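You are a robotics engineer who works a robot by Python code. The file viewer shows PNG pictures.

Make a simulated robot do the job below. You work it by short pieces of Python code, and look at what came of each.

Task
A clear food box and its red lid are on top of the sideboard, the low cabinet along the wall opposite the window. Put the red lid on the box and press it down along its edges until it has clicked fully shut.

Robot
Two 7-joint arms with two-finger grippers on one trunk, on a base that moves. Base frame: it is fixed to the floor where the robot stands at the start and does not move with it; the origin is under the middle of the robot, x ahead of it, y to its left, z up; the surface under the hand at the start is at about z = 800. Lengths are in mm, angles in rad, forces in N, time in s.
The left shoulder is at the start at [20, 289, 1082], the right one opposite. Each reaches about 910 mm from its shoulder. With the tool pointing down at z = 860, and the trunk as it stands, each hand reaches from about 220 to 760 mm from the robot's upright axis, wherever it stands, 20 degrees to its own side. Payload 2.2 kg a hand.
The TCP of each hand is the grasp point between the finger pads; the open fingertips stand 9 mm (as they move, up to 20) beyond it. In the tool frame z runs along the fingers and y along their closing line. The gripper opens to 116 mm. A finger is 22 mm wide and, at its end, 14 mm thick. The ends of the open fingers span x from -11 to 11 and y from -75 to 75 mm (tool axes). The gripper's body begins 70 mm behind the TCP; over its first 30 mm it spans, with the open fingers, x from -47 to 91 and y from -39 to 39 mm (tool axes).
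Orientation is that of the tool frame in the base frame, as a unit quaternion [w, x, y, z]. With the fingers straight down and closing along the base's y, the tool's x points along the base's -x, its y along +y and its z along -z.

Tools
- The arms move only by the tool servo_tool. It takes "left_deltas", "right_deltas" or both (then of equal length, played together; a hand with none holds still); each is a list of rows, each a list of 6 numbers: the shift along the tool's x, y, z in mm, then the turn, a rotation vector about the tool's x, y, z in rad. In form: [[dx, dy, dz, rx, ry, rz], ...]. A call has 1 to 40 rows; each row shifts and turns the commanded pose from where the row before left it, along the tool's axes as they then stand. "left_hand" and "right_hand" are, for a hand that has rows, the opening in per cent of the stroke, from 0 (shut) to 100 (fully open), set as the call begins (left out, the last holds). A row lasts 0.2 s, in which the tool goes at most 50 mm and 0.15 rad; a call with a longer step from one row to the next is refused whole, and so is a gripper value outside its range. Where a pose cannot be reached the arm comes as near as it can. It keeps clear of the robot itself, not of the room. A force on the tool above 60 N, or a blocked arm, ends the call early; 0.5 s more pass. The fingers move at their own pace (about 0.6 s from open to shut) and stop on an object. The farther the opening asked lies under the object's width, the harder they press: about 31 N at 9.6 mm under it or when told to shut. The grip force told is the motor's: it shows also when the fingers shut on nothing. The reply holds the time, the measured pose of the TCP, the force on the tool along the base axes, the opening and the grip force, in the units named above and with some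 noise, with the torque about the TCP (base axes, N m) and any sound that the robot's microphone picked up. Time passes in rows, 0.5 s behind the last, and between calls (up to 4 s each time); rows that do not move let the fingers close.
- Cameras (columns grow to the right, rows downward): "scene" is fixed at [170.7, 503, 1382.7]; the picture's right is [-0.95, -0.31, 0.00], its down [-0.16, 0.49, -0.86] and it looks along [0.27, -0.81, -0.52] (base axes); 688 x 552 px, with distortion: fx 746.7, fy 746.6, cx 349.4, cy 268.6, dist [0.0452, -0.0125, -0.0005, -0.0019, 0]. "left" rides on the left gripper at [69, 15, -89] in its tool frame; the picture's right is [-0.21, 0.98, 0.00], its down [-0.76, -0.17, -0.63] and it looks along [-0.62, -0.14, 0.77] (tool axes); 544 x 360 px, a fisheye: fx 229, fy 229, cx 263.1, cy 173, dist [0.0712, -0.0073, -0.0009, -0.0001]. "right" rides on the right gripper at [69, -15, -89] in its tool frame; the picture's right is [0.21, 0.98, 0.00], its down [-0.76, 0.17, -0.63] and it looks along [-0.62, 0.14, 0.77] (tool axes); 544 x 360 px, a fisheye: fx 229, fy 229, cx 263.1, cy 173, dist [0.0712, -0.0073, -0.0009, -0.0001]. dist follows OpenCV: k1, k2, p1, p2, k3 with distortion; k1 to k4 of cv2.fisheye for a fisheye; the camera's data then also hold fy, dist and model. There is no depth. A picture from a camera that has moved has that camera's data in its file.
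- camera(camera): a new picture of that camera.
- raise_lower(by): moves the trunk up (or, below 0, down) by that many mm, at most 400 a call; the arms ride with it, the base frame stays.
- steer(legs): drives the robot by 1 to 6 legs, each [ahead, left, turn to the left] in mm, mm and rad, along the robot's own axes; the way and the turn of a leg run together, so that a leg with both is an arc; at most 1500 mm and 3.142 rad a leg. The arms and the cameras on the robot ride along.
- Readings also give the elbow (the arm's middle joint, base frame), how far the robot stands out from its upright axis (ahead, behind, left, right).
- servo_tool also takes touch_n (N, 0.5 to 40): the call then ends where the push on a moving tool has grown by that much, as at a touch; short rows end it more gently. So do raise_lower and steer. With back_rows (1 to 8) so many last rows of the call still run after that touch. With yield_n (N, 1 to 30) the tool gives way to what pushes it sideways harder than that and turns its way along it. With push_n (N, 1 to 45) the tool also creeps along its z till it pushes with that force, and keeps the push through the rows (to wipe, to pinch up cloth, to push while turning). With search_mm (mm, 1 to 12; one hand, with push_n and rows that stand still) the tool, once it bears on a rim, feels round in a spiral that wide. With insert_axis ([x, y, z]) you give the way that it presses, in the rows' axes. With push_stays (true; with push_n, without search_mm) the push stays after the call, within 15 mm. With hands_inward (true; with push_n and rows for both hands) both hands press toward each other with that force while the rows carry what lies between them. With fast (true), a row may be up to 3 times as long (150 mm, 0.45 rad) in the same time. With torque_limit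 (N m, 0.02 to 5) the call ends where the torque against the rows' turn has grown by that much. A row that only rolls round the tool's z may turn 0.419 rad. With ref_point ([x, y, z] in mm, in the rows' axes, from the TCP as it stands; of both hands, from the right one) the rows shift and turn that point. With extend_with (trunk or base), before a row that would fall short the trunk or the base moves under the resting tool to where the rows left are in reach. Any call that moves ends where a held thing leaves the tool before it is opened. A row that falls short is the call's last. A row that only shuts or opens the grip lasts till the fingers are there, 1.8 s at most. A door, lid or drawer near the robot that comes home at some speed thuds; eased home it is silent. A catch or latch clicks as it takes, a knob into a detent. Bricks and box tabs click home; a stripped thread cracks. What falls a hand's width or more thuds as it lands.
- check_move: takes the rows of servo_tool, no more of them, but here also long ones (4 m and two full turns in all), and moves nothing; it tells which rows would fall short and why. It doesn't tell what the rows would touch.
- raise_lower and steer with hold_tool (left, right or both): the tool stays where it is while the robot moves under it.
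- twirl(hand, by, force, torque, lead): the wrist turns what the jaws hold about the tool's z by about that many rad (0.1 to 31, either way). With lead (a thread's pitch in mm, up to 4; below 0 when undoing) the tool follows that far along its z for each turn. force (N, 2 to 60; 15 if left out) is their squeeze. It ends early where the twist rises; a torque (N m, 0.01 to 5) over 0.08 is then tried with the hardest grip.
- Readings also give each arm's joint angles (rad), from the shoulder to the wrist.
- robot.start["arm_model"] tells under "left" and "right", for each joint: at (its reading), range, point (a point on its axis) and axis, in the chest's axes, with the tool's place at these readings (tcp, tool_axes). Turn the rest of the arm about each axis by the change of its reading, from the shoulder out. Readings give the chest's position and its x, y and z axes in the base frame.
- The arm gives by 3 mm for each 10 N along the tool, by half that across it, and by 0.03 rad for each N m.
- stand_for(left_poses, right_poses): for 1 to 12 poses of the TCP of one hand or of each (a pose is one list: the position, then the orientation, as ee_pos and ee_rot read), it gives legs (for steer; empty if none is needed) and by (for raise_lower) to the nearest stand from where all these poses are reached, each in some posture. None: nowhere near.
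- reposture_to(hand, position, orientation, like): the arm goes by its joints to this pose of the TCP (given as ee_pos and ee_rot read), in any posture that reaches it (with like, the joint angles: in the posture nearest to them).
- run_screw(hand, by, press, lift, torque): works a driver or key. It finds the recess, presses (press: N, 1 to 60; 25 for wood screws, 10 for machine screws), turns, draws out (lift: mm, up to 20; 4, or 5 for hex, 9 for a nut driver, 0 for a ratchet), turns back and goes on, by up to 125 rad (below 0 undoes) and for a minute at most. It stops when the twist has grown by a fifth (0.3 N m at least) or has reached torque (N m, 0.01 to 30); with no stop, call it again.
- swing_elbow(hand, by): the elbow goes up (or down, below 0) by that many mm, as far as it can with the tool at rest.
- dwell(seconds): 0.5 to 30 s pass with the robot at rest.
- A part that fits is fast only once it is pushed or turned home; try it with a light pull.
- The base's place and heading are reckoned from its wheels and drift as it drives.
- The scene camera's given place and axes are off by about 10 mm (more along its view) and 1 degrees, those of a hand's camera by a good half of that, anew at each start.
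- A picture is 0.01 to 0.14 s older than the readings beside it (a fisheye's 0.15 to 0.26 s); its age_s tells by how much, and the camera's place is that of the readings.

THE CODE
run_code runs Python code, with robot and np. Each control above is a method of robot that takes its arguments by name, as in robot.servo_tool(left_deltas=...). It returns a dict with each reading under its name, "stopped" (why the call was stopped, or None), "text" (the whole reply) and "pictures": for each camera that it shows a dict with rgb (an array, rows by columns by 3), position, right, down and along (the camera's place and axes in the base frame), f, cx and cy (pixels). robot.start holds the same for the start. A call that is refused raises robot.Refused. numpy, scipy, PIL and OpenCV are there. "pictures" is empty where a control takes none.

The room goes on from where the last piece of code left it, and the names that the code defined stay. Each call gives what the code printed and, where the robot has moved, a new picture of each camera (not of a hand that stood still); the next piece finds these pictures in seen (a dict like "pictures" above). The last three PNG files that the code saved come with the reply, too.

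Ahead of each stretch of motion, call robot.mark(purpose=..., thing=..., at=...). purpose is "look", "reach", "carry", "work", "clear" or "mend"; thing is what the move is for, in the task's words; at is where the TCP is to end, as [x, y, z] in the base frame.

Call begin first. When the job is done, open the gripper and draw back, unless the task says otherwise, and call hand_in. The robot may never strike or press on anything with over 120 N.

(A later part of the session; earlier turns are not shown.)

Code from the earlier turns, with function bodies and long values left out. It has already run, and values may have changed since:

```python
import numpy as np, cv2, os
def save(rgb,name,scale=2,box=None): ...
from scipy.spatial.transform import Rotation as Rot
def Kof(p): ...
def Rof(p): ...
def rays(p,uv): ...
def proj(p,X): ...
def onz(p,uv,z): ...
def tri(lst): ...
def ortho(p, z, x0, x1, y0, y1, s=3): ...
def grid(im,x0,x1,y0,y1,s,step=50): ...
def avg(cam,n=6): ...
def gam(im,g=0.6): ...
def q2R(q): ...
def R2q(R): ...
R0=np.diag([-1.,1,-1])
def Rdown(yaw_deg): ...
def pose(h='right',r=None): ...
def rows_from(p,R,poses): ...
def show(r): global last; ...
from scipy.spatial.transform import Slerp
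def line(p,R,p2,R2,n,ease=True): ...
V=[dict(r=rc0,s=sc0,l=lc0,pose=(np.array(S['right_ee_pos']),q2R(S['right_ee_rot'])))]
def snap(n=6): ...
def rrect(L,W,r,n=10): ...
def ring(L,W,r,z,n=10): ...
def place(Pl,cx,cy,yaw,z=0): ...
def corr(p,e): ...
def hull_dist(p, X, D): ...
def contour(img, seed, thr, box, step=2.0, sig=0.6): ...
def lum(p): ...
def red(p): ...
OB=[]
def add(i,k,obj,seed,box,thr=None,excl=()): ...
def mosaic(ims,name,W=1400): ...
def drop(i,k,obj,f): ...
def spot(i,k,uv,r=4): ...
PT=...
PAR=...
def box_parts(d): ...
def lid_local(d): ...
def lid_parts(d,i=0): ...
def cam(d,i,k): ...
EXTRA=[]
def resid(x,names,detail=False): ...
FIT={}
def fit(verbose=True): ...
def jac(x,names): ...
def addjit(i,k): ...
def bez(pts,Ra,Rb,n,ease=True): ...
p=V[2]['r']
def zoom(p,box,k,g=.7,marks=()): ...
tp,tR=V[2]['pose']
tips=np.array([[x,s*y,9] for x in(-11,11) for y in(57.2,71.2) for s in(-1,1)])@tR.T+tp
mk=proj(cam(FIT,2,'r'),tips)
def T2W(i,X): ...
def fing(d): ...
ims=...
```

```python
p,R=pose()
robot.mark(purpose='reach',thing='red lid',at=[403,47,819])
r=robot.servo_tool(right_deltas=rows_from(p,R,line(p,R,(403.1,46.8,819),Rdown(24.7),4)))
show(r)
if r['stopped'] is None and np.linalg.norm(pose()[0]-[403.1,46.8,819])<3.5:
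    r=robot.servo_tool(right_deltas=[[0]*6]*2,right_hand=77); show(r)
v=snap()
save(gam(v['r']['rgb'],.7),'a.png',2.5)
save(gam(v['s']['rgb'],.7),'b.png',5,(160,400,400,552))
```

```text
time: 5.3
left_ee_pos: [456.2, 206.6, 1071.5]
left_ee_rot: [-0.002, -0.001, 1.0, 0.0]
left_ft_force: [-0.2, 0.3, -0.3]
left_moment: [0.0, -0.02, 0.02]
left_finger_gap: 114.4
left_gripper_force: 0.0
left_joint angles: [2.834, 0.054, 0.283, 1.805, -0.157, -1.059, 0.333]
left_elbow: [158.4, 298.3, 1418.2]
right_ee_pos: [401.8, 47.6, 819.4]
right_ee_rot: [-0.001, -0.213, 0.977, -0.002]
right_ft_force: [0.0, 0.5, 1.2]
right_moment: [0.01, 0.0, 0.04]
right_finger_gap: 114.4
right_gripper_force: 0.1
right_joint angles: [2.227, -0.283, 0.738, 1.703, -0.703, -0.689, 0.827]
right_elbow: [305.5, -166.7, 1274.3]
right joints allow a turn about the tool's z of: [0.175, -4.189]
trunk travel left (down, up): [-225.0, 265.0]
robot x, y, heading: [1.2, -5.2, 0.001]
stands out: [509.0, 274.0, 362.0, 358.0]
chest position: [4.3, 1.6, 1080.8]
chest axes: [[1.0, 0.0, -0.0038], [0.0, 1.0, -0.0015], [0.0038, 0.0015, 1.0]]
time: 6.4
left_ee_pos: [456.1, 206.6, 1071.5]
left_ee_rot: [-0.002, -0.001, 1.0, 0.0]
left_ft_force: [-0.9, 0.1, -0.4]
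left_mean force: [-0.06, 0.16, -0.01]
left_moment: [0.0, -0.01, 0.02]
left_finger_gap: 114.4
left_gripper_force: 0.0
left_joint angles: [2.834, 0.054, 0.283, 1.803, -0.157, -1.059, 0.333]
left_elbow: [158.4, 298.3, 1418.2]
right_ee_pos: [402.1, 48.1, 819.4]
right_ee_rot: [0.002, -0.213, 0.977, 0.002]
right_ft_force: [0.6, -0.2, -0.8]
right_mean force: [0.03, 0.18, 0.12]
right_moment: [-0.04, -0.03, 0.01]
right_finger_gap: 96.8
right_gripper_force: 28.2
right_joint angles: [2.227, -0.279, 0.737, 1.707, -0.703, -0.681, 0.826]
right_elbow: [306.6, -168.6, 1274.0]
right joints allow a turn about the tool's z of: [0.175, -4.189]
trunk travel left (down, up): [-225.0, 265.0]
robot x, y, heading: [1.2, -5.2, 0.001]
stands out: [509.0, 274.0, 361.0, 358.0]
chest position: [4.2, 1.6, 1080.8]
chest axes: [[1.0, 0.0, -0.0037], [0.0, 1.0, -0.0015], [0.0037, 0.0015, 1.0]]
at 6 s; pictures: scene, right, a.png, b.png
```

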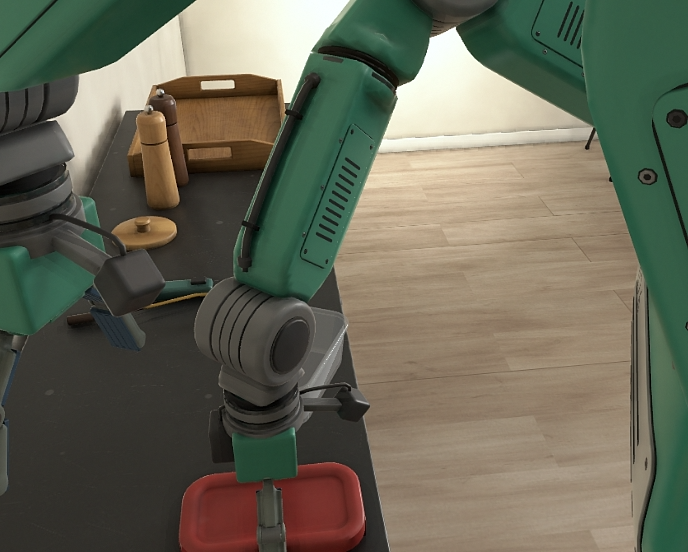

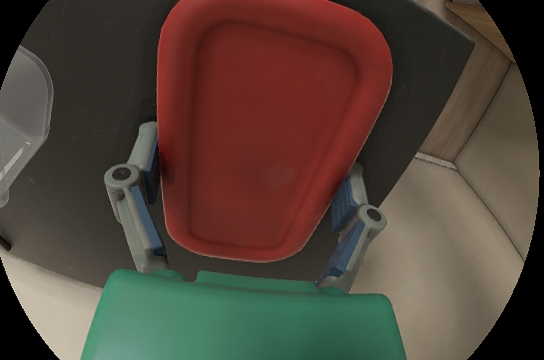

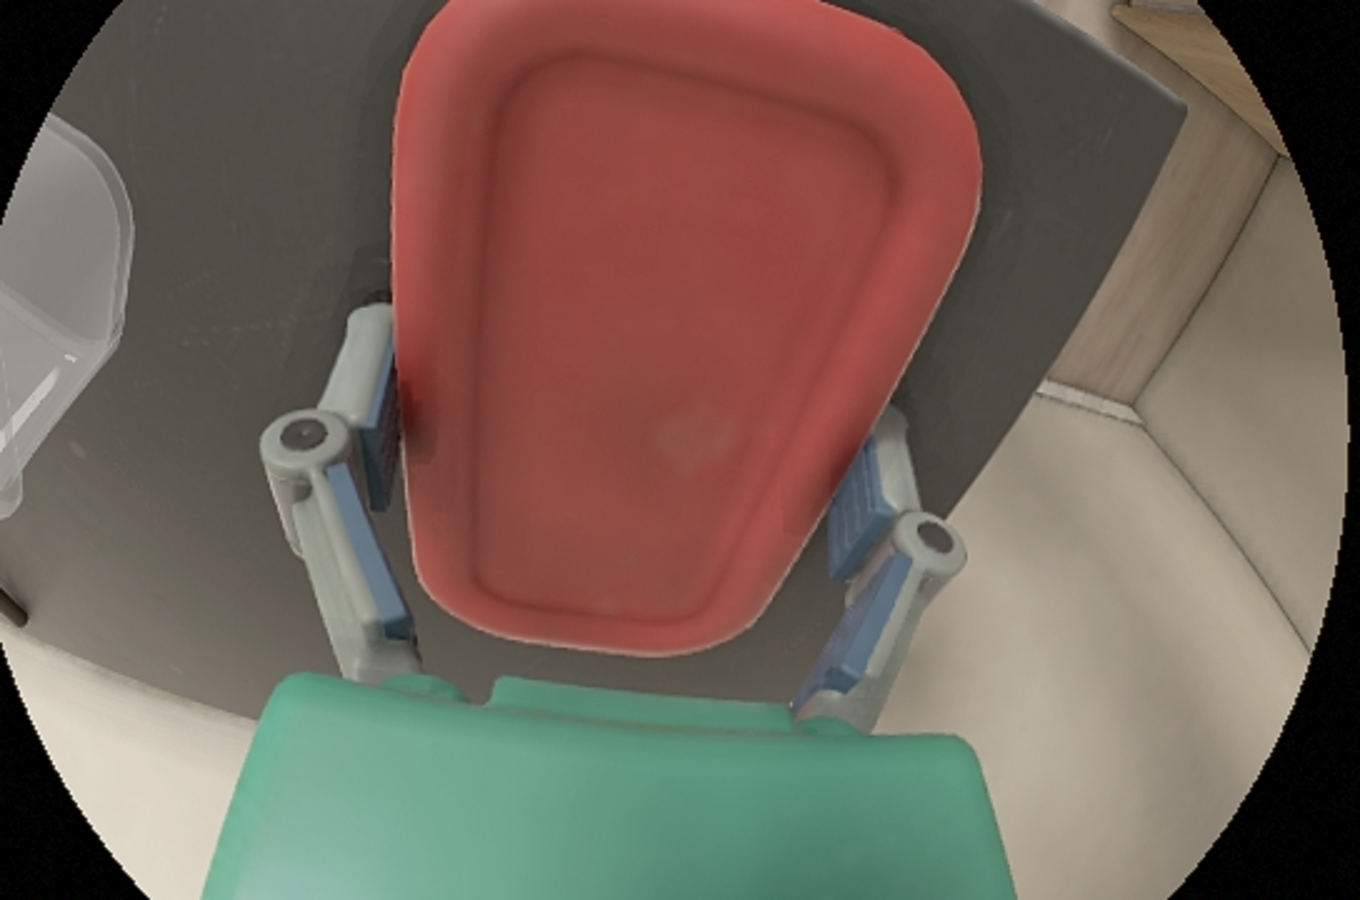

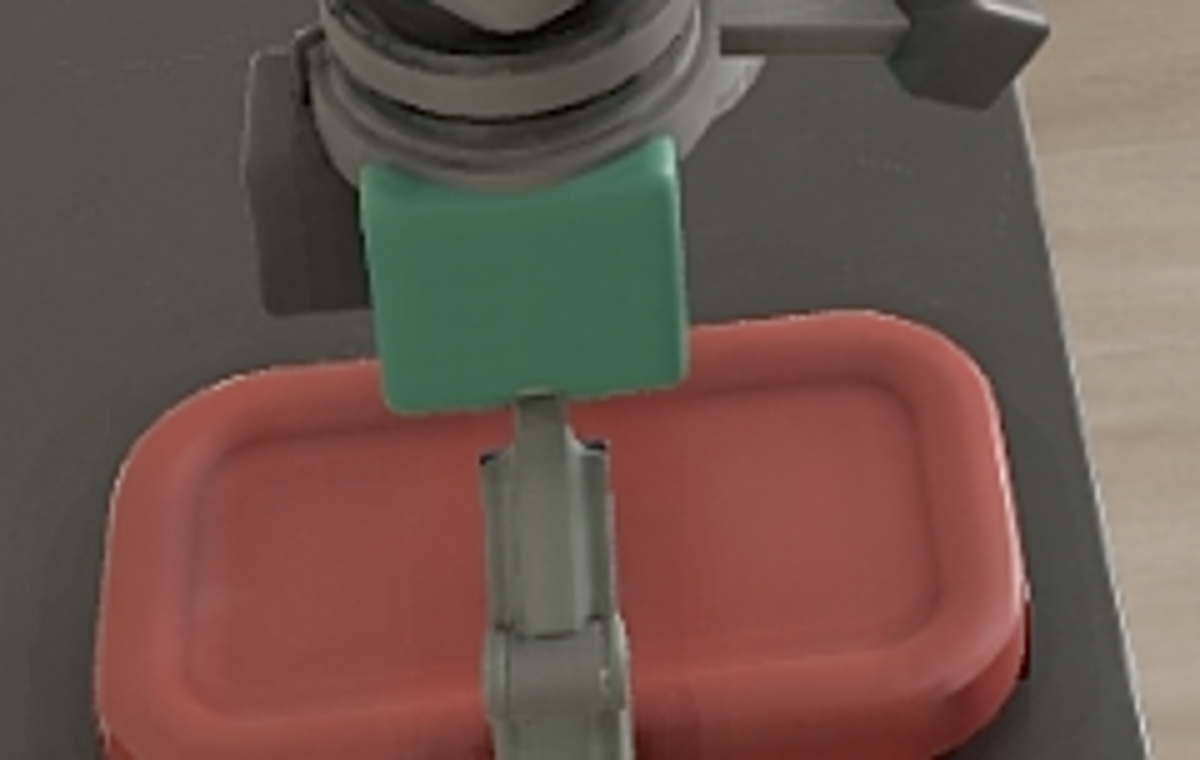

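```python
p,R=pose()
tgt=np.array([458.2,-152.7,892])
path=bez([p,p+[0,0,120],(445,-105,935),tgt],R,Rdown(89.0),13)
# delay the turn a little until the lid is off the top
sl=Slerp([0,1],Rot.from_matrix([R,Rdown(89.0)])); n=len(path)
ts=np.clip((np.arange(1,n+1)-1)/(n-1),0,1); ts=0.5*ts+0.5*(3*ts**2-2*ts**3)
path=[(q,sl(t).as_matrix()) for (q,_),t in zip(path,ts)]
rows=rows_from(p,R,path)
for (q,Rq),w in zip(path,rows): print(q.round(0),round(np.linalg.norm(w[:3])),round(np.linalg.norm(w[3:]),3))
c=robot.check_move(right_deltas=rows)['text']; print(c)
if 'every row' in c:
    robot.mark(purpose='carry',thing='red lid',at=[458,-153,868])
    r=robot.servo_tool(right_deltas=rows); show(r); v=snap()
    save(gam(v['r']['rgb'],.7),'a.png',2.5)
    save(gam(v['s']['rgb'],.7),'b.png',6,(200,260,390,440))
    save(gam(v['l']['rgb'],.6),'c.png',8,(10,60,140,180))
```

```text
[402.  47. 835.] 16 0.0
[404.  43. 854.] 19 0.058
[406.  34. 873.] 21 0.077
[410.  20. 890.] 23 0.093
[415.   1. 904.] 24 0.105
[422. -22. 914.] 26 0.113
[429. -47. 919.] 27 0.116
[436. -73. 919.] 27 0.116
[443. -97. 917.] 25 0.113
[ 448. -118.  911.] 22 0.105
[ 453. -134.  905.] 18 0.093
[ 456. -145.  898.] 14 0.077
[ 458. -153.  892.] 10 0.058
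every row is in reach
time: 10.2
left_ee_pos: [456.6, 205.4, 1072.6]
left_ee_rot: [-0.002, -0.001, 1.0, 0.001]
left_ft_force: [0.5, 0.4, -0.2]
left_moment: [0.04, 0.03, 0.0]
left_finger_gap: 114.4
left_gripper_force: 0.0
left_joint angles: [2.834, 0.056, 0.283, 1.805, -0.157, -1.058, 0.332]
left_elbow: [158.4, 298.3, 1418.2]
right_ee_pos: [460.6, -153.1, 891.4]
right_ee_rot: [-0.001, -0.699, 0.715, 0.0]
right_ft_force: [0.5, 0.3, 1.0]
right_moment: [0.01, 0.01, 0.05]
right_finger_gap: 96.8
right_gripper_force: 28.6
right_joint angles: [2.232, 0.367, 0.791, 1.904, -1.051, -0.97, -0.426]
right_elbow: [309.0, -396.5, 1277.8]
right joints allow a turn about the tool's z of: [4.189, -2.618]
trunk travel left (down, up): [-225.0, 265.0]
robot x, y, heading: [1.2, -5.2, 0.001]
stands out: [525.0, 274.0, 359.0, 476.0]
chest position: [4.5, -0.6, 1080.9]
chest axes: [[1.0, 0.0, -0.0039], [0.0, 1.0, 0.0003], [0.0039, -0.0003, 1.0]]
at 10 s; pictures: scene, right, a.png, b.png, c.png
```

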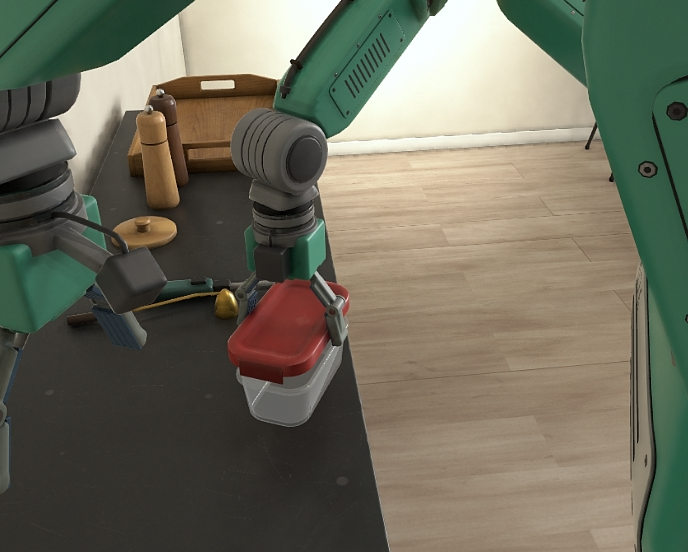

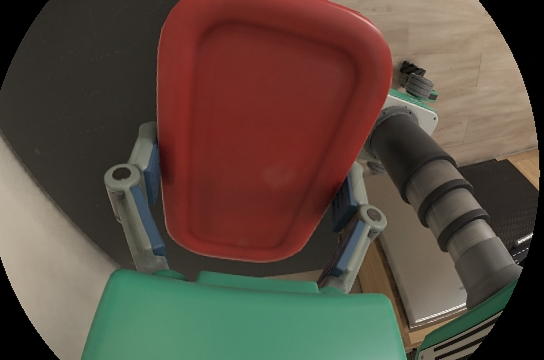

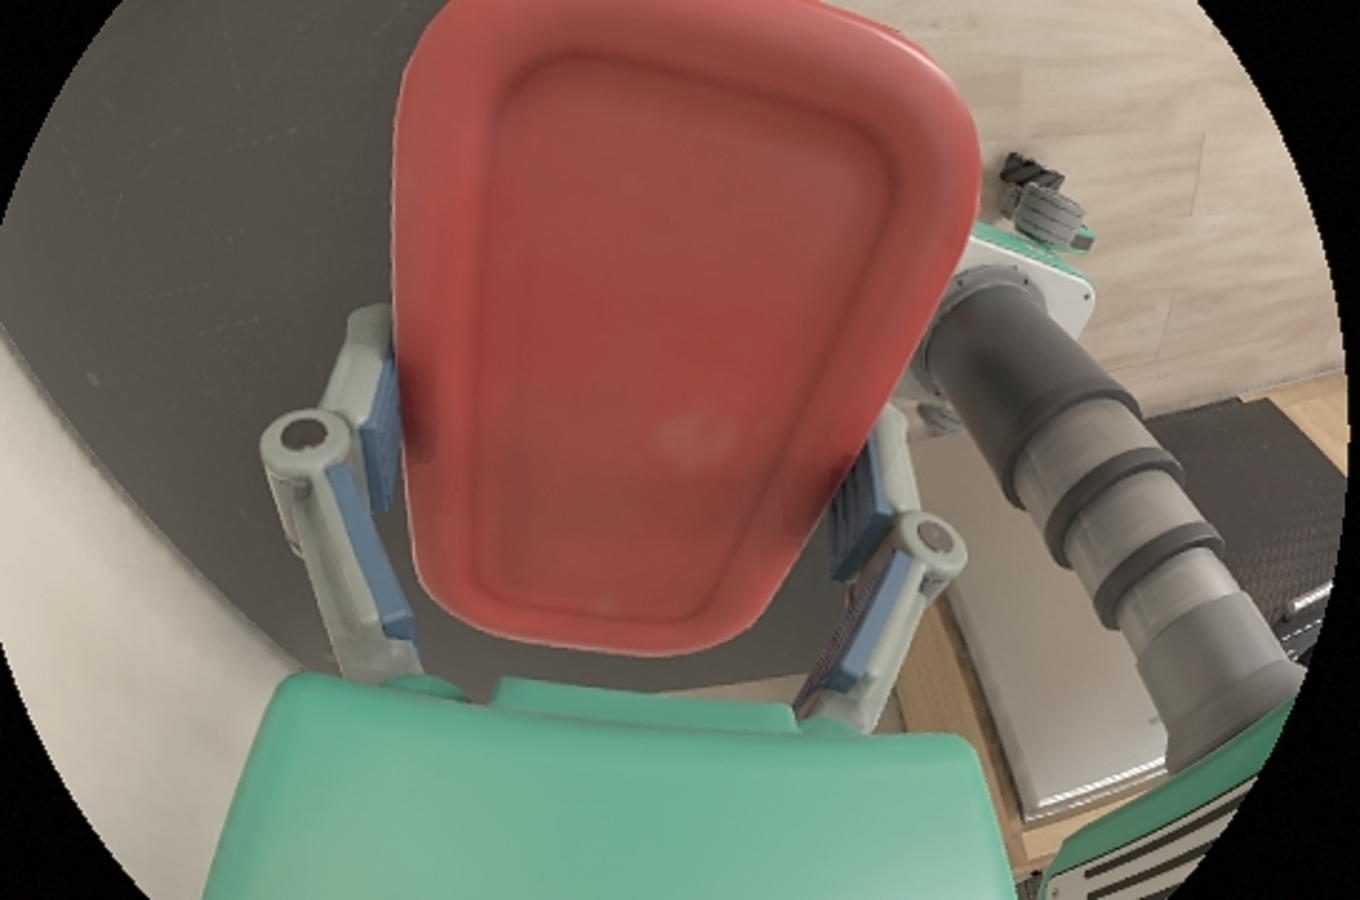

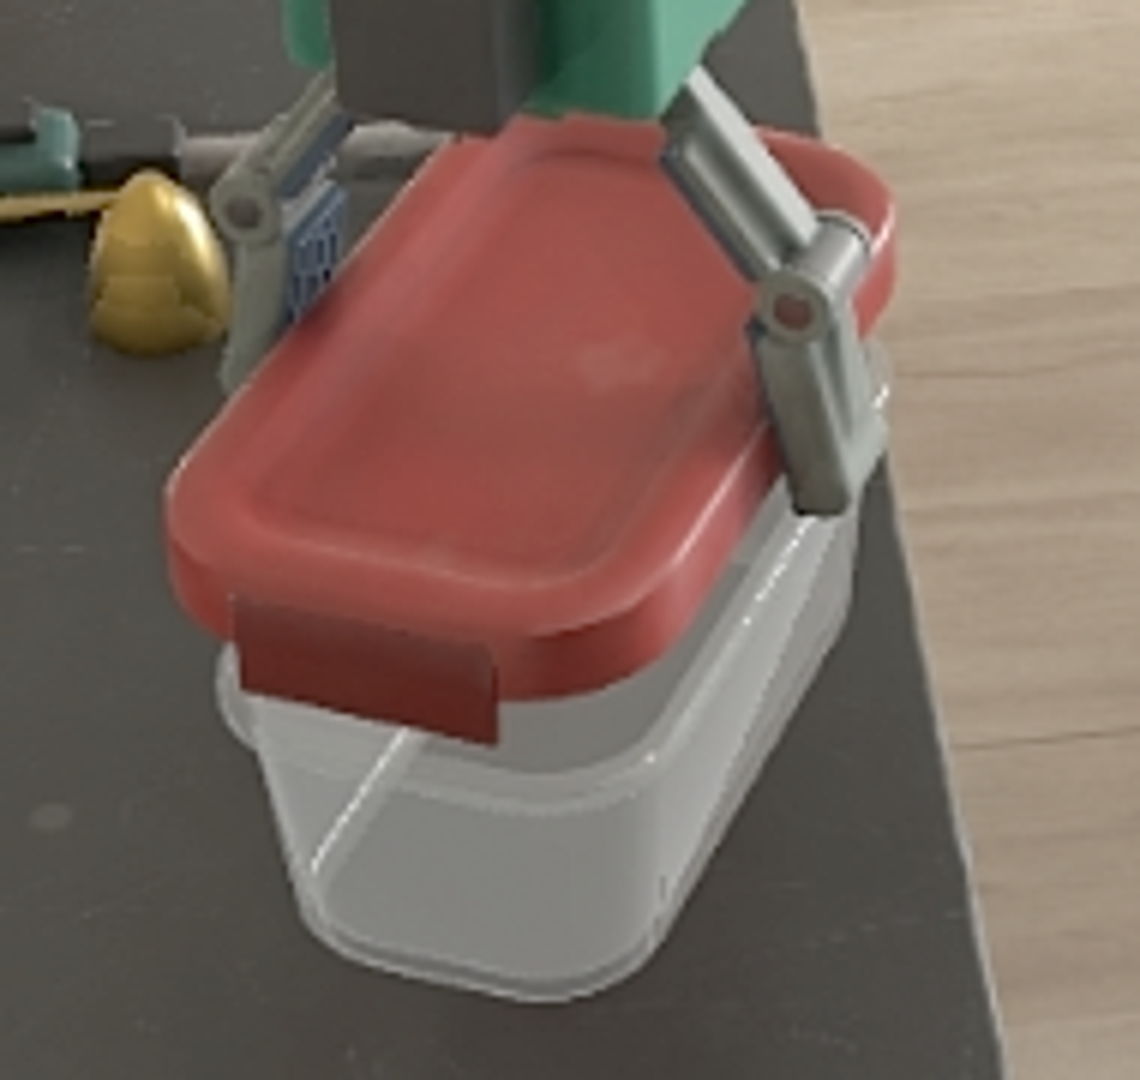

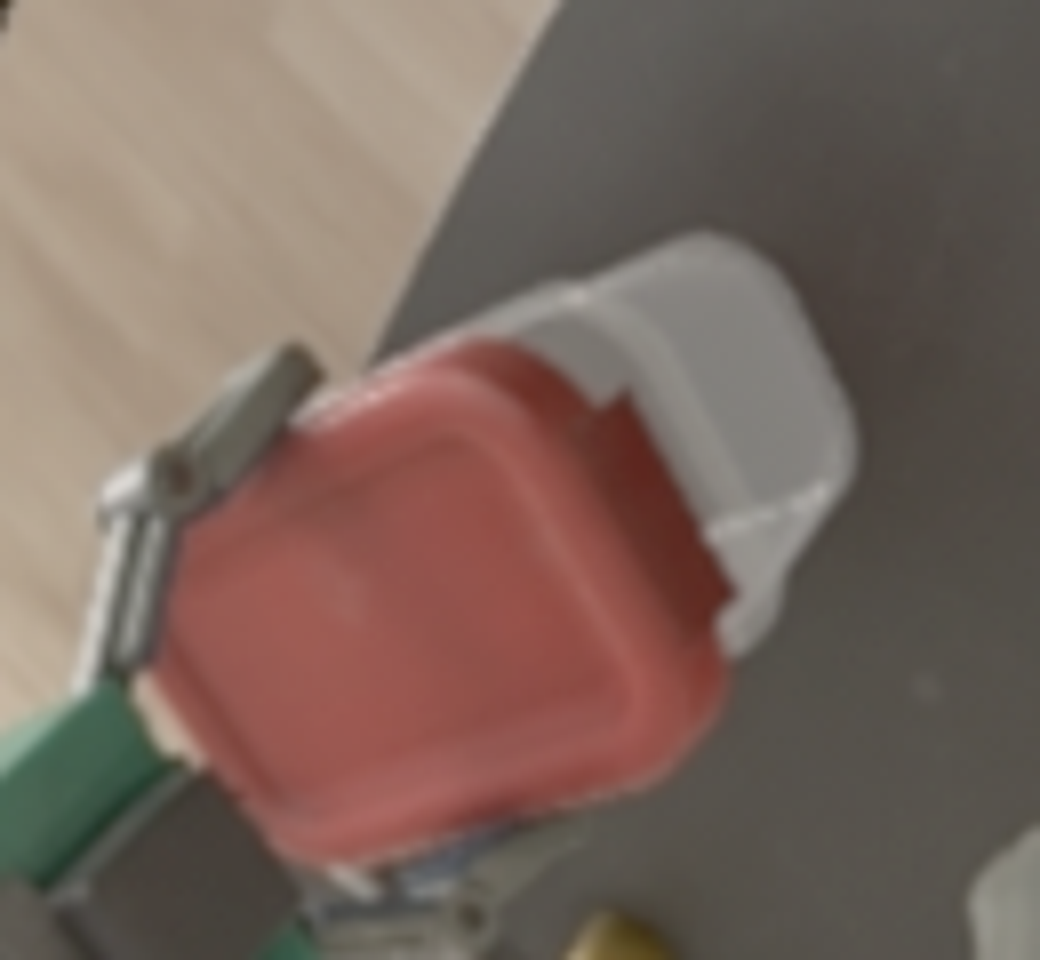

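```python
PAR.update(gx=(0,3),gy=(0,3),gz=(18.3,3),ga=(0,1),gb=(0,1),gc=(0,1))
for i in(3,4):
    for j in range(6): PAR[f't_{i}_{j}']=(0,0.4 if j<3 else 0.08)
def toolpose(d,i):
    p,R=V[i]['pose']; e=np.array([d.get(f't_{i}_{j}',0) for j in range(6)])
    return p+e[:3],Rot.from_rotvec(np.radians(e[3:])).as_matrix()@R
def lid_in_tool(d):
    return np.array([d['gx'],d['gy'],d['gz']]),Rot.from_rotvec(np.radians([d['ga'],d['gb'],d['gc']])).as_matrix()@R0
def lid_pose(d,i):
    p,R=toolpose(d,i); g,G=lid_in_tool(d); return p+R@g,R@G
def lid_parts(d,i=0):
    if i<3: return [place(x,d['lx'],d['ly'],d['lyaw'],d['zt']) for x in lid_local(d)]
    p,R=lid_pose(d,i); return [x@R.T+p for x in lid_local(d)]
def cam(d,i,k):
    e=np.array([d[f'{k}{j}'] for j in range(6)])
    if f'{k}_{i}_0' in d: e=e+np.array([d[f'{k}_{i}_{j}'] for j in range(6)])
    q=corr(V[i][k],e)
    if k=='r' and f't_{i}_0' in d:
        p,R=V[i]['pose']; p2,R2=toolpose(d,i); M=R2@R.T
        q['position']=p2+M@(q['position']-p)
        for a in('right','down','along'): q[a]=M@q[a]
    return q
def ontable(d):
    p,R=lid_pose(d,3)
    return np.array([(p[2]-d['zt'])/0.4,np.degrees(R[2,0])/.15,np.degrees(R[2,1])/.4])
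EXTRA[:]=[fing,ontable]
addjit(4,'l')
def addline(i,k,obj,poly,sign=1,feat=None,step=2):
    pass
ims=[add(3,'r','lid',(260,100),(145,0,400,270),excl=[(150,135,175,190),(325,175,355,220)]),
add(3,'r','box',(30,90),(0,35,60,215),66,excl=[(0,0,24,75),(0,0,14,100),(0,0,5,215)]),
add(4,'r','lid',(260,100),(145,0,400,270),thr=45,excl=[(150,135,175,190),(325,175,355,220),(320,0,400,105)]),
add(3,'s','lid',(210,510),(170,452,378,552),excl=[(230,450,302,490),(250,470,292,552)]),
add(4,'s','lid',(270,340),(220,272,358,390),thr=35,excl=[(272,270,346,284),(272,270,330,300),(305,285,346,345),(300,280,325,310),(245,300,262,318),(346,270,360,320)]),
add(4,'l','lid',(60,135),(22,95,108,175),thr=30,excl=[(0,90,66,128),(0,90,48,180),(55,158,84,175)]),
add(4,'l','box',(100,110),(50,82,125,150),55,excl=[(0,0,66,200),(0,103,101,200),(0,0,75,200)]),
add(3,'l','box',(80,120),(35,82,125,160),55,excl=[(0,0,62,135),(0,0,75,100),(0,0,46,200)])]
addjit(3,'l')
mosaic(ims,'a.png')
```

```text
at 10 s; pictures: a.png
```

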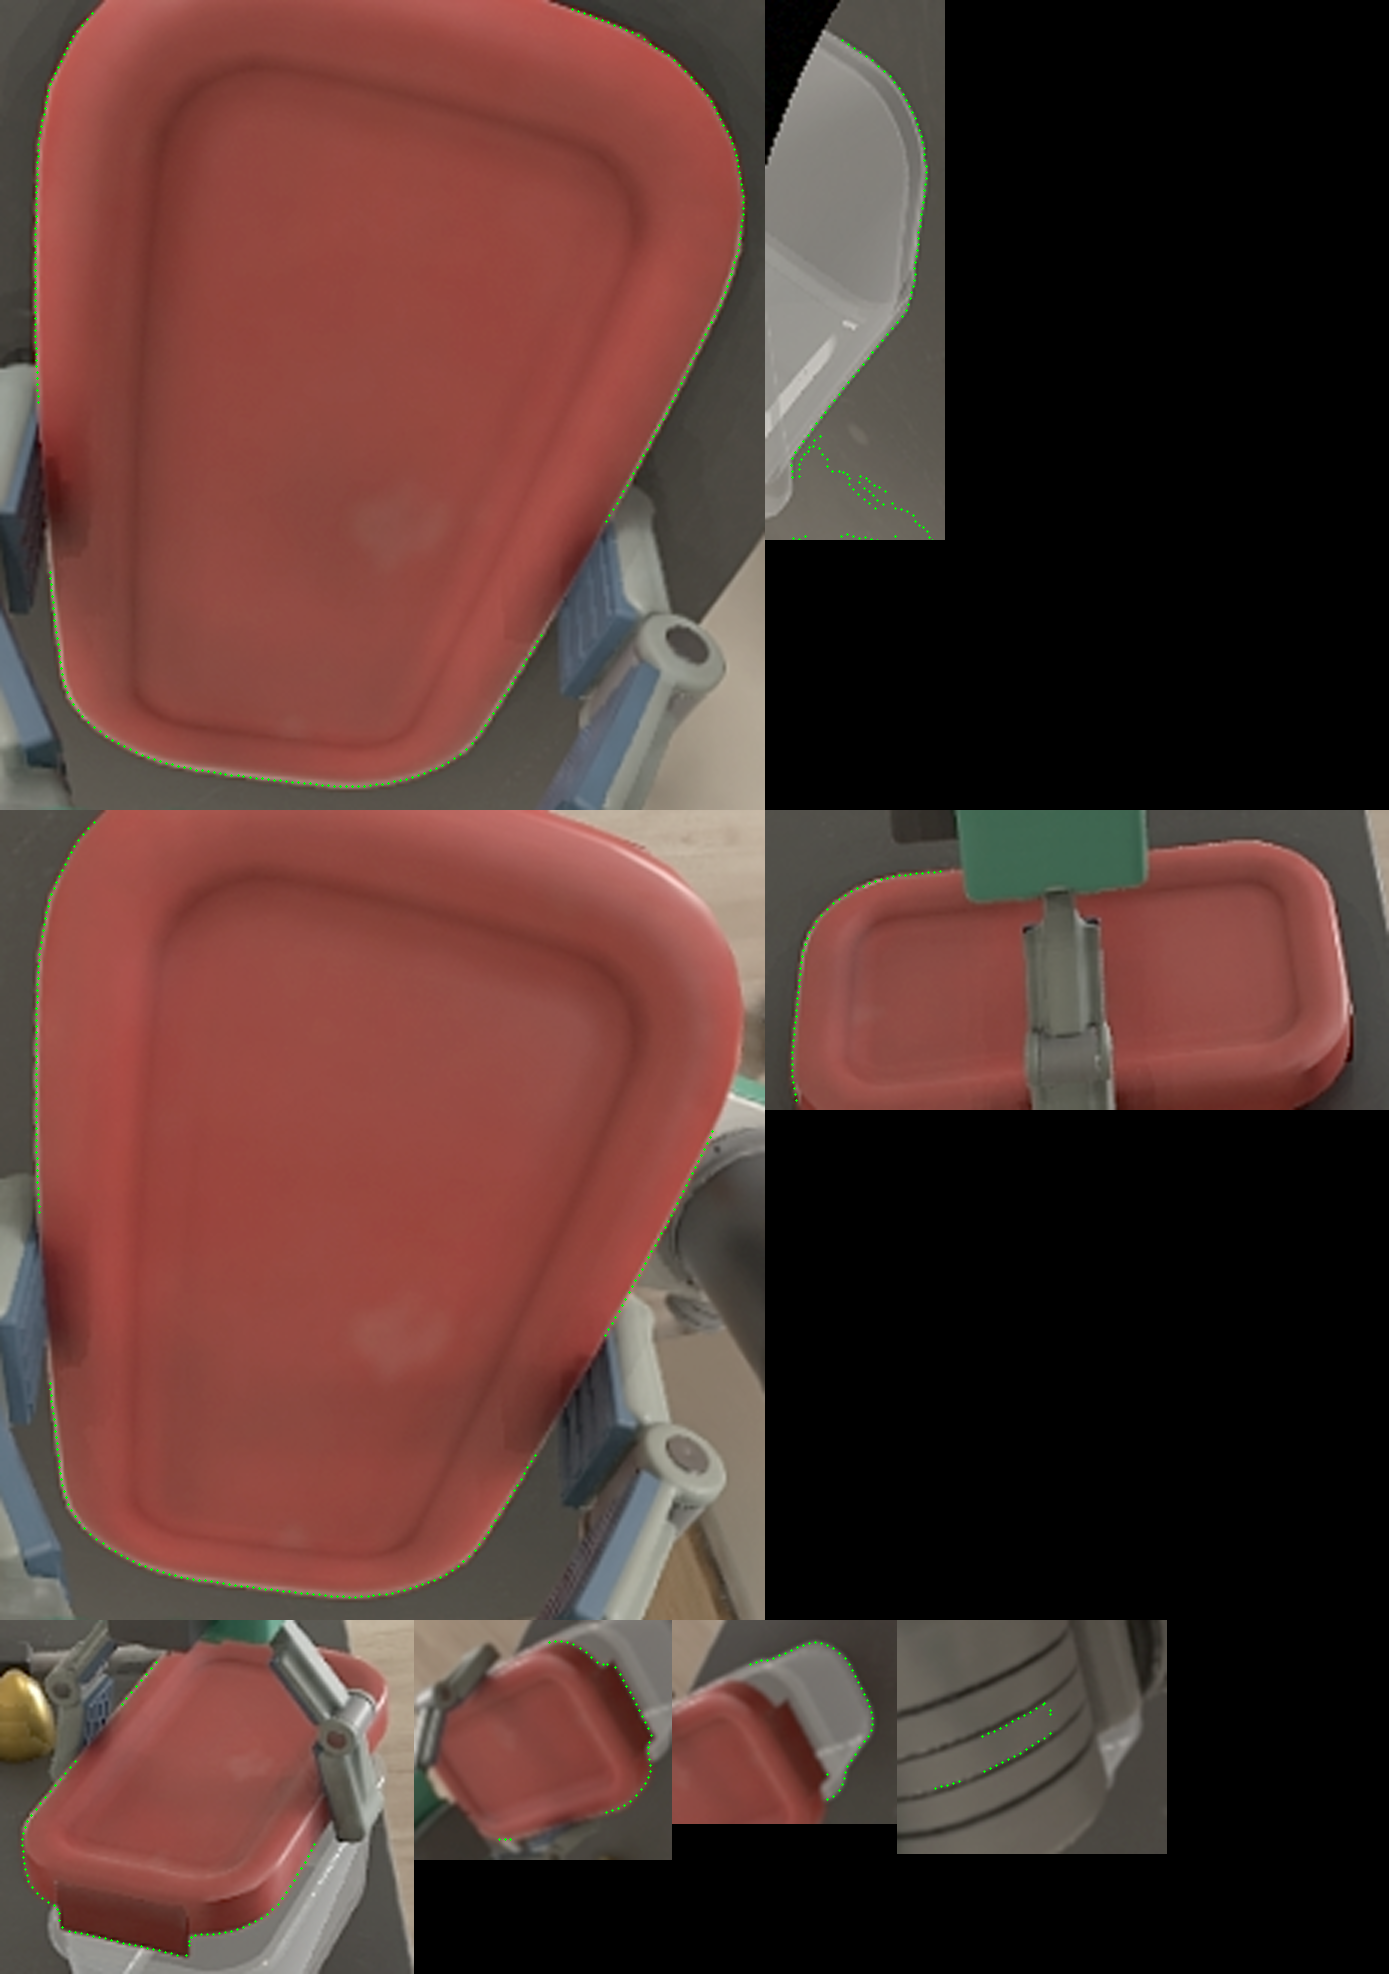

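```python
OB[:]=[o for o in OB if o[:3]!=(3,'l','box')]
for j in range(6): PAR.pop(f'l_3_{j}',None)
drop(3,'r','box',lambda q:q[:,1]>170); drop(4,'l','box',lambda q:q[:,1]>138); drop(4,'l','lid',lambda q:(q[:,0]<60)&(q[:,1]>150))
PT['C'].append((4,'s',spot(4,'s',(342,481),8)))
PT['B'].append((3,'r',spot(3,'r',(30.3,179.3),4)))
PT['B'].append((4,'l',spot(4,'l',(125.5,145.5),3)))
u=spot(4,'s',(49.5,392.5),6); Dw=onz(cam(FIT,0,'s'),[u],FIT['zt'])[0]; print(Dw)
for i,k in[(4,'r'),(1,'r'),(2,'r')]: print(i,proj(cam(FIT,i,k),Dw))
PAR.update(Dx=(Dw[0],20),Dy=(Dw[1],20))
PT['D']=[(4,'s',u),(4,'r',spot(4,'r',(37.2,151.2),4)),(2,'r',spot(2,'r',(82.3,243.6),3)),(1,'r',spot(1,'r',(239.3,247),3))]
fit()
def report(i):
    p,R=lid_pose(FIT,i); print('lid centre',p.round(2),'euler xyz',Rot.from_matrix(R).as_euler('xyz',degrees=True).round(2))
    print('box',round(FIT['bx'],2),round(FIT['by'],2),'rim z',round(FIT['zt']+FIT['bh'],2),'yaw',round(FIT['byaw'],2))
report(4); print({k:round(v,2) for k,v in FIT.items() if k.startswith('t_')})
```

```text
[734.60011153 -56.49876801 801.1515919 ]
4 [[ 35.80784121 149.96630328]]
1 [[239.677233   246.62574591]]
2 [[ 82.58724316 243.88134986]]
zt=800.73±1.07, bx=457.74±0.39, by=-152.13±0.37, byaw=89.03±0.13, bL=162.43±0.43, bW=90.05±0.42, br=26.33±0.54, bh=59.15±0.35, bt=3.66±0.63, bL0=143.06±0.57, bW0=71.46±0.36, br0=21.16±0.49, bin=3.70±0.39, lx=402.12±0.39, ly=47.63±0.49, lyaw=24.77±0.14, lL=168.45±0.44, lW=97.01±0.40, lr=29.39±0.27, lh=25.98±0.52, lb=9.61±0.53, lc=1.47±0.79, tw=47.55±0.71, to=0.11±0.39, Ax=516.30±0.75, Ay=-372.00±0.83, Bx=550.67±0.60, By=-103.59±0.58, Cx=358.35±0.47, Cy=-25.98±0.68, r0=4.86±0.28, r1=2.02±0.65, r2=-8.63±0.85, r3=0.50±0.10, r4=0.53±0.09, r5=-0.34±0.08, l0=0.96±1.43, l1=0.17±1.69, l2=0.77±1.66, l3=-0.35±0.25, l4=0.23±0.21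, l5=-0.54±0.18, s0=3.22±1.62, s1=0.61±1.73, s2=14.57±1.43, s3=0.67±0.10, s4=-0.45±0.11, s5=0.77±0.08, px=10.48±0.19, py=65.23±0.49, pz=9.31±0.86, py2=51.38±0.34, pz2=-29.56±0.95, hx=12.50±1.26, hy=59.95±1.22, hz=-37.90±1.52, oy=72.42±1.39, oz=7.34±1.12, gx=0.43±0.40, gy=-0.23±0.18, gz=18.42±1.03, ga=0.62±0.25, gb=0.11±0.11, gc=-0.24±0.12, Dx=734.20±0.92, Dy=-55.69±0.79
(0, 'r', 'box', 138, np.float64(0.01), np.float64(0.13))
(1, 'r', 'box', 197, np.float64(0.04), np.float64(0.13))
(0, 's', 'box', 145, np.float64(-0.06), np.float64(0.18))
(0, 'l', 'box', 91, np.float64(-0.01), np.float64(0.13))
(0, 'r', 'lid', 115, np.float64(-0.06), np.float64(0.1))
(1, 'r', 'lid', 132, np.float64(0.01), np.float64(0.15))
(0, 's', 'lid', 155, np.float64(-0.06), np.float64(0.17))
(0, 'l', 'lid', 101, np.float64(-0.02), np.float64(0.2))
(1, 'l', 'lid', 114, np.float64(0.12), np.float64(0.14))
(2, 'r', 'lid', 261, np.float64(-0.0), np.float64(0.18))
(2, 'r', 'box', 100, np.float64(-0.05), np.float64(0.21))
(3, 'r', 'lid', 269, np.float64(-0.27), np.float64(0.66))
(3, 'r', 'box', 64, np.float64(0.04), np.float64(0.16))
(4, 'r', 'lid', 207, np.float64(0.37), np.float64(0.76))
(3, 's', 'lid', 52, np.float64(0.03), np.float64(0.14))
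(4, 's', 'lid', 86, np.float64(0.06), np.float64(0.25))
(4, 'l', 'lid', 38, np.float64(-0.27), np.float64(0.31))
(4, 'l', 'box', 39, np.float64(0.11), np.float64(0.82))
('A', 0, 's', array([ 0.2, -0.4]))
('A', 0, 'r', array([0.3, 0.1]))
('A', 1, 'r', array([-0.,  0.]))
('A', 0, 'l', array([0.1, 0. ]))
('B', 0, 's', array([ 0.1, -0. ]))
('B', 0, 'r', array([ 0.5, -0.2]))
('B', 0, 'l', array([0. , 0.2]))
('B', 2, 'r', array([-0.2,  0. ]))
('B', 3, 'r', array([-0.1,  0.3]))
('B', 4, 'l', array([-0.2, -0. ]))
('C', 0, 'r', array([0. , 0.1]))
('C', 1, 'r', array([0.7, 0.2]))
('C', 4, 's', array([ 0.1, -0.8]))
('D', 4, 's', array([ 0.2, -0.2]))
('D', 4, 'r', array([-0.3, -0.3]))
('D', 2, 'r', array([0.5, 0.2]))
('D', 1, 'r', array([ 0.7, -0. ]))
lid centre [ 460.81 -153.73  872.83] euler xyz [-0.55  0.21 88.89]
box 457.74 -152.13 rim z 859.87 yaw 89.03
{'t_3_0': np.float64(0.2), 't_3_1': np.float64(-0.4), 't_3_2': np.float64(0.09), 't_3_3': np.float64(-0.03), 't_3_4': np.float64(0.0), 't_3_5': np.float64(-0.0), 't_4_0': np.float64(0.02), 't_4_1': np.float64(-0.16), 't_4_2': np.float64(-0.15), 't_4_3': np.float64(-0.02), 't_4_4': np.float64(-0.01), 't_4_5': np.float64(-0.05)}
at 10 s; pictures: none, as the robot has not moved
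```

```python
def showres(i,k,obj,box,s=4):
    o=[o for o in OB if o[:3]==(i,k,obj)][0]; p=cam(FIT,i,k); D=rays(p,o[3])
    e=np.min([hull_dist(p,X,D) for X in (box_parts(FIT) if obj=='box' else lid_parts(FIT,i))],0)
    im=zoom(V[i][k],box,s)
    for q,v in list(zip(o[3],e))[::8]:
        c=(int((q[0]-box[0]+.5)*s),int((q[1]-box[1]+.5)*s)); cv2.circle(im,c,1,(0,255,0),-1); cv2.putText(im,f'{v:.1f}',(c[0]+3,c[1]),0,.4,(255,255,255),1)
    return im
mosaic([showres(3,'r','lid',(145,0,400,275),2.7 and 3),showres(4,'r','lid',(145,0,400,275),3)],'a.png',1600)
dif=np.clip(128+3*(red(V[4]['r'])-red(V[3]['r'])),0,255).astype(np.uint8)
save(dif,'b.png',3,(100,0,420,300))
```

```text
at 10 s; pictures: a.png, b.png
```

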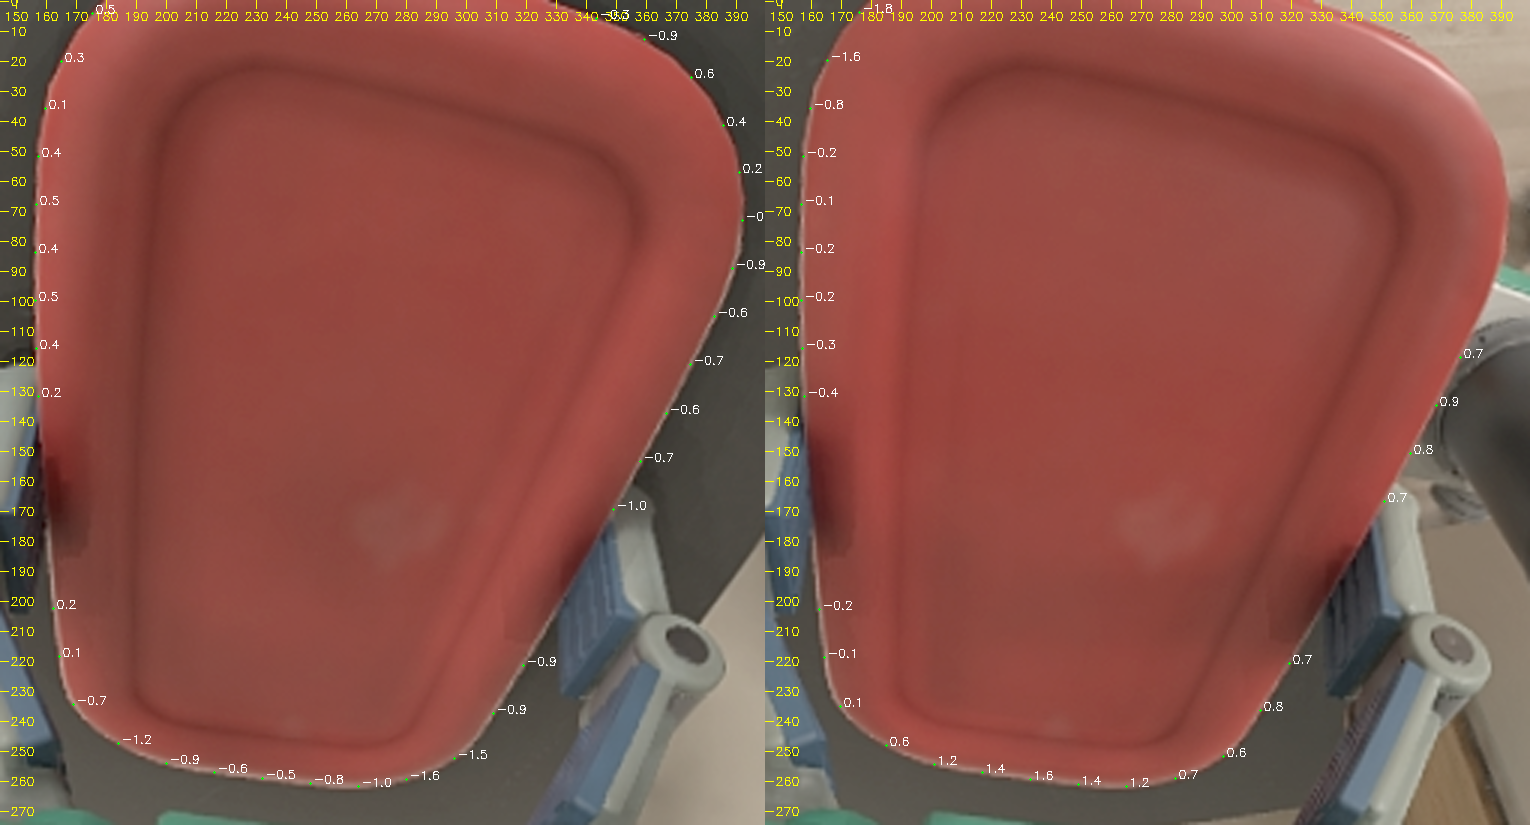

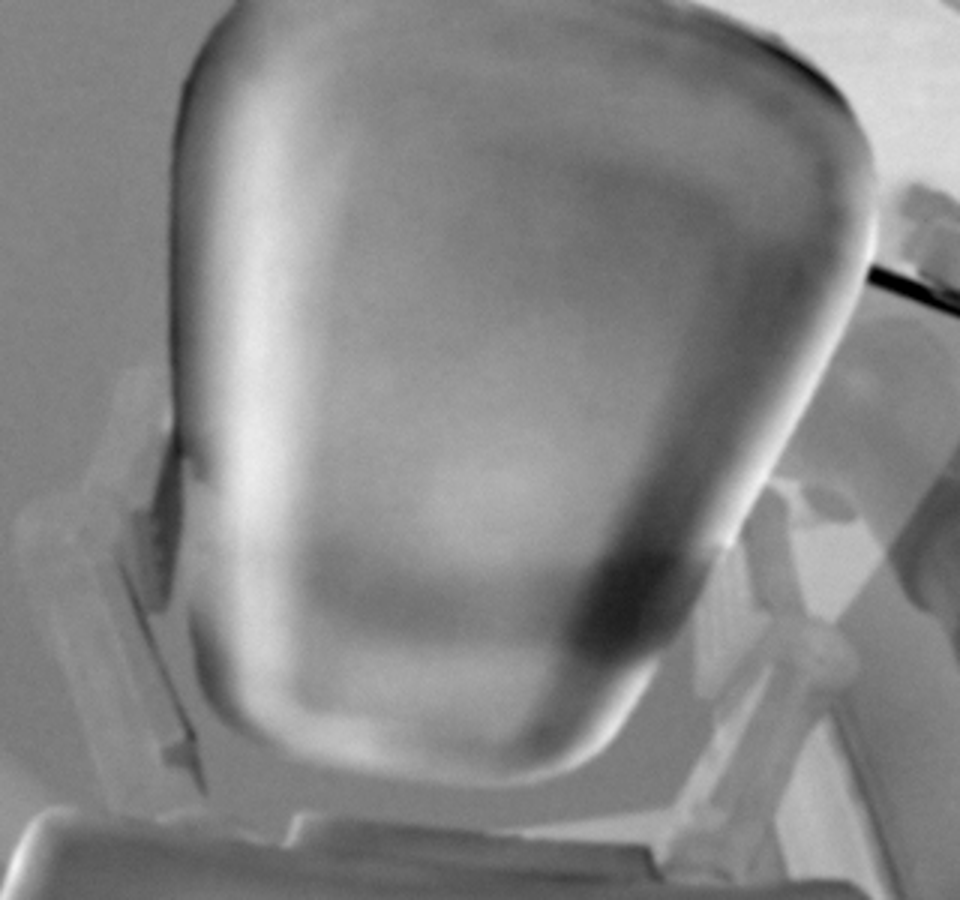

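```python
Ms=[];ts_=[]
for i,v in enumerate(V):
    p,R=v['pose']; c=v['r']; M=R.T@Rof(c).T; t=R.T@(c['position']-p); Ms.append(M); ts_.append(t)
    print(i,t.round(2),np.degrees(Rot.from_matrix(M@Ms[0].T).as_rotvec()).round(2))
Mm=Rot.from_matrix(Ms).mean().as_matrix(); tm=np.mean(ts_,0)
for v in V:
    v.setdefault('pose_raw',v['pose'])
    R=Rof(v['r']).T@Mm.T; v['pose']=(v['r']['position']-R@tm,R)
    print((v['pose'][0]-v['pose_raw'][0]).round(2),Rot.from_matrix(R@R0.T).as_euler('xyz',degrees=True).round(2),Rot.from_matrix(v['pose_raw'][1]@R0.T).as_euler('xyz',degrees=True).round(2))
drop(4,'l','box',lambda q:(q[:,0]<104)&(q[:,1]>125))
fit(); report(4); print({k:round(v,2) for k,v in FIT.items() if k.startswith('t_')})
```

```text
0 [ 70.18 -14.8  -89.16] [0. 0. 0.]
1 [ 68.91 -14.34 -89.65] [ 0.3   0.27 -0.12]
2 [ 69.77 -15.45 -88.86] [ 0.05  0.16 -0.05]
3 [ 68.75 -15.58 -88.58] [ 0.13  0.29 -0.13]
4 [ 67.99 -15.42 -88.82] [ 0.05 -0.07 -0.27]
[-0.83  0.34  0.33] [ 0.11 -0.01 -0.11] [0.   0.11 0.  ]
[-0.07  0.48  0.41] [-0.1  -0.21  7.92] [ 0.09 -0.35  7.91]
[-0.48 -0.58 -0.16] [-0.07  0.53 24.64] [-0.13  0.5  24.71]
[ 0.31 -0.38 -0.64] [ 0.15 -0.12 24.62] [ 0.18 -0.27 24.6 ]
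[0.05 1.39 0.06] [ 0.14 -0.12 88.86] [8.00e-02 8.00e-02 8.87e+01]
zt=800.12±1.07, bx=457.64±0.39, by=-152.46±0.37, byaw=89.03±0.13, bL=162.44±0.43, bW=90.01±0.41, br=26.22±0.54, bh=59.19±0.35, bt=3.79±0.63, bL0=143.18±0.57, bW0=71.47±0.36, br0=21.18±0.49, bin=3.70±0.39, lx=402.01±0.41, ly=47.43±0.48, lyaw=24.79±0.13, lL=167.96±0.43, lW=96.16±0.40, lr=29.17±0.25, lh=24.72±0.37, lb=8.79±0.55, lc=-0.48±0.21, tw=47.69±0.69, to=0.43±0.38, Ax=516.25±0.71, Ay=-372.51±0.81, Bx=550.63±0.60, By=-103.92±0.56, Cx=358.23±0.49, Cy=-26.24±0.70, r0=4.68±0.27, r1=1.36±0.64, r2=-8.46±0.85, r3=0.45±0.09, r4=0.53±0.09, r5=-0.31±0.07, l0=0.59±1.41, l1=-0.63±1.61, l2=1.24±1.61, l3=-0.41±0.24, l4=0.22±0.21, l5=-0.54±0.18, s0=3.40±1.29, s1=2.65±1.58, s2=14.80±1.42, s3=0.78±0.09, s4=-0.45±0.09, s5=0.77±0.08, px=10.44±0.19, py=64.92±0.49, pz=9.30±0.85, py2=51.12±0.35, pz2=-29.58±0.94, hx=12.69±1.26, hy=59.44±1.21, hz=-38.08±1.51, oy=73.09±1.39, oz=7.72±1.09, gx=0.98±0.42, gy=-0.13±0.18, gz=18.68±1.02, ga=0.60±0.23, gb=0.13±0.10, gc=-0.13±0.11, Dx=734.23±0.90, Dy=-56.05±0.74
(0, 'r', 'box', 138, np.float64(0.01), np.float64(0.13))
(1, 'r', 'box', 197, np.float64(0.04), np.float64(0.13))
(0, 's', 'box', 145, np.float64(-0.05), np.float64(0.18))
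(0, 'l', 'box', 91, np.float64(-0.03), np.float64(0.13))
(0, 'r', 'lid', 115, np.float64(-0.04), np.float64(0.11))
(1, 'r', 'lid', 132, np.float64(0.06), np.float64(0.15))
(0, 's', 'lid', 155, np.float64(-0.02), np.float64(0.17))
(0, 'l', 'lid', 101, np.float64(-0.02), np.float64(0.18))
(1, 'l', 'lid', 114, np.float64(0.14), np.float64(0.15))
(2, 'r', 'lid', 261, np.float64(-0.02), np.float64(0.13))
(2, 'r', 'box', 100, np.float64(-0.06), np.float64(0.2))
(3, 'r', 'lid', 269, np.float64(0.0), np.float64(0.2))
(3, 'r', 'box', 64, np.float64(0.03), np.float64(0.17))
(4, 'r', 'lid', 207, np.float64(-0.01), np.float64(0.16))
(3, 's', 'lid', 52, np.float64(0.11), np.float64(0.14))
(4, 's', 'lid', 86, np.float64(0.03), np.float64(0.26))
(4, 'l', 'lid', 38, np.float64(-0.37), np.float64(0.31))
(4, 'l', 'box', 38, np.float64(0.23), np.float64(0.22))
('A', 0, 's', array([ 0.2, -0.3]))
('A', 0, 'r', array([0.2, 0.1]))
('A', 1, 'r', array([-0.,  0.]))
('A', 0, 'l', array([0.1, 0. ]))
('B', 0, 's', array([ 0.1, -0. ]))
('B', 0, 'r', array([ 0.5, -0.2]))
('B', 0, 'l', array([0.1, 0.2]))
('B', 2, 'r', array([-0.2,  0. ]))
('B', 3, 'r', array([-0.1,  0.2]))
('B', 4, 'l', array([-0.2, -0. ]))
('C', 0, 'r', array([0. , 0.1]))
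('C', 1, 'r', array([0.7, 0.2]))
('C', 4, 's', array([ 0.1, -1. ]))
('D', 4, 's', array([ 0.2, -0.2]))
('D', 4, 'r', array([-0.3, -0.3]))
('D', 2, 'r', array([0.4, 0.1]))
('D', 1, 'r', array([ 0.6, -0.1]))
lid centre [ 460.47 -153.06  872.71] euler xyz [-4.700e-01  3.000e-02  8.895e+01]
box 457.64 -152.46 rim z 859.32 yaw 89.03
{'t_3_0': np.float64(0.36), 't_3_1': np.float64(-0.26), 't_3_2': np.float64(0.18), 't_3_3': np.float64(0.0), 't_3_4': np.float64(-0.02), 't_3_5': np.float64(-0.02), 't_4_0': np.float64(-0.25), 't_4_1': np.float64(-0.41), 't_4_2': np.float64(-0.07), 't_4_3': np.float64(-0.01), 't_4_4': np.float64(-0.0), 't_4_5': np.float64(-0.04)}
at 10 s; pictures: none, as the robot has not moved
```

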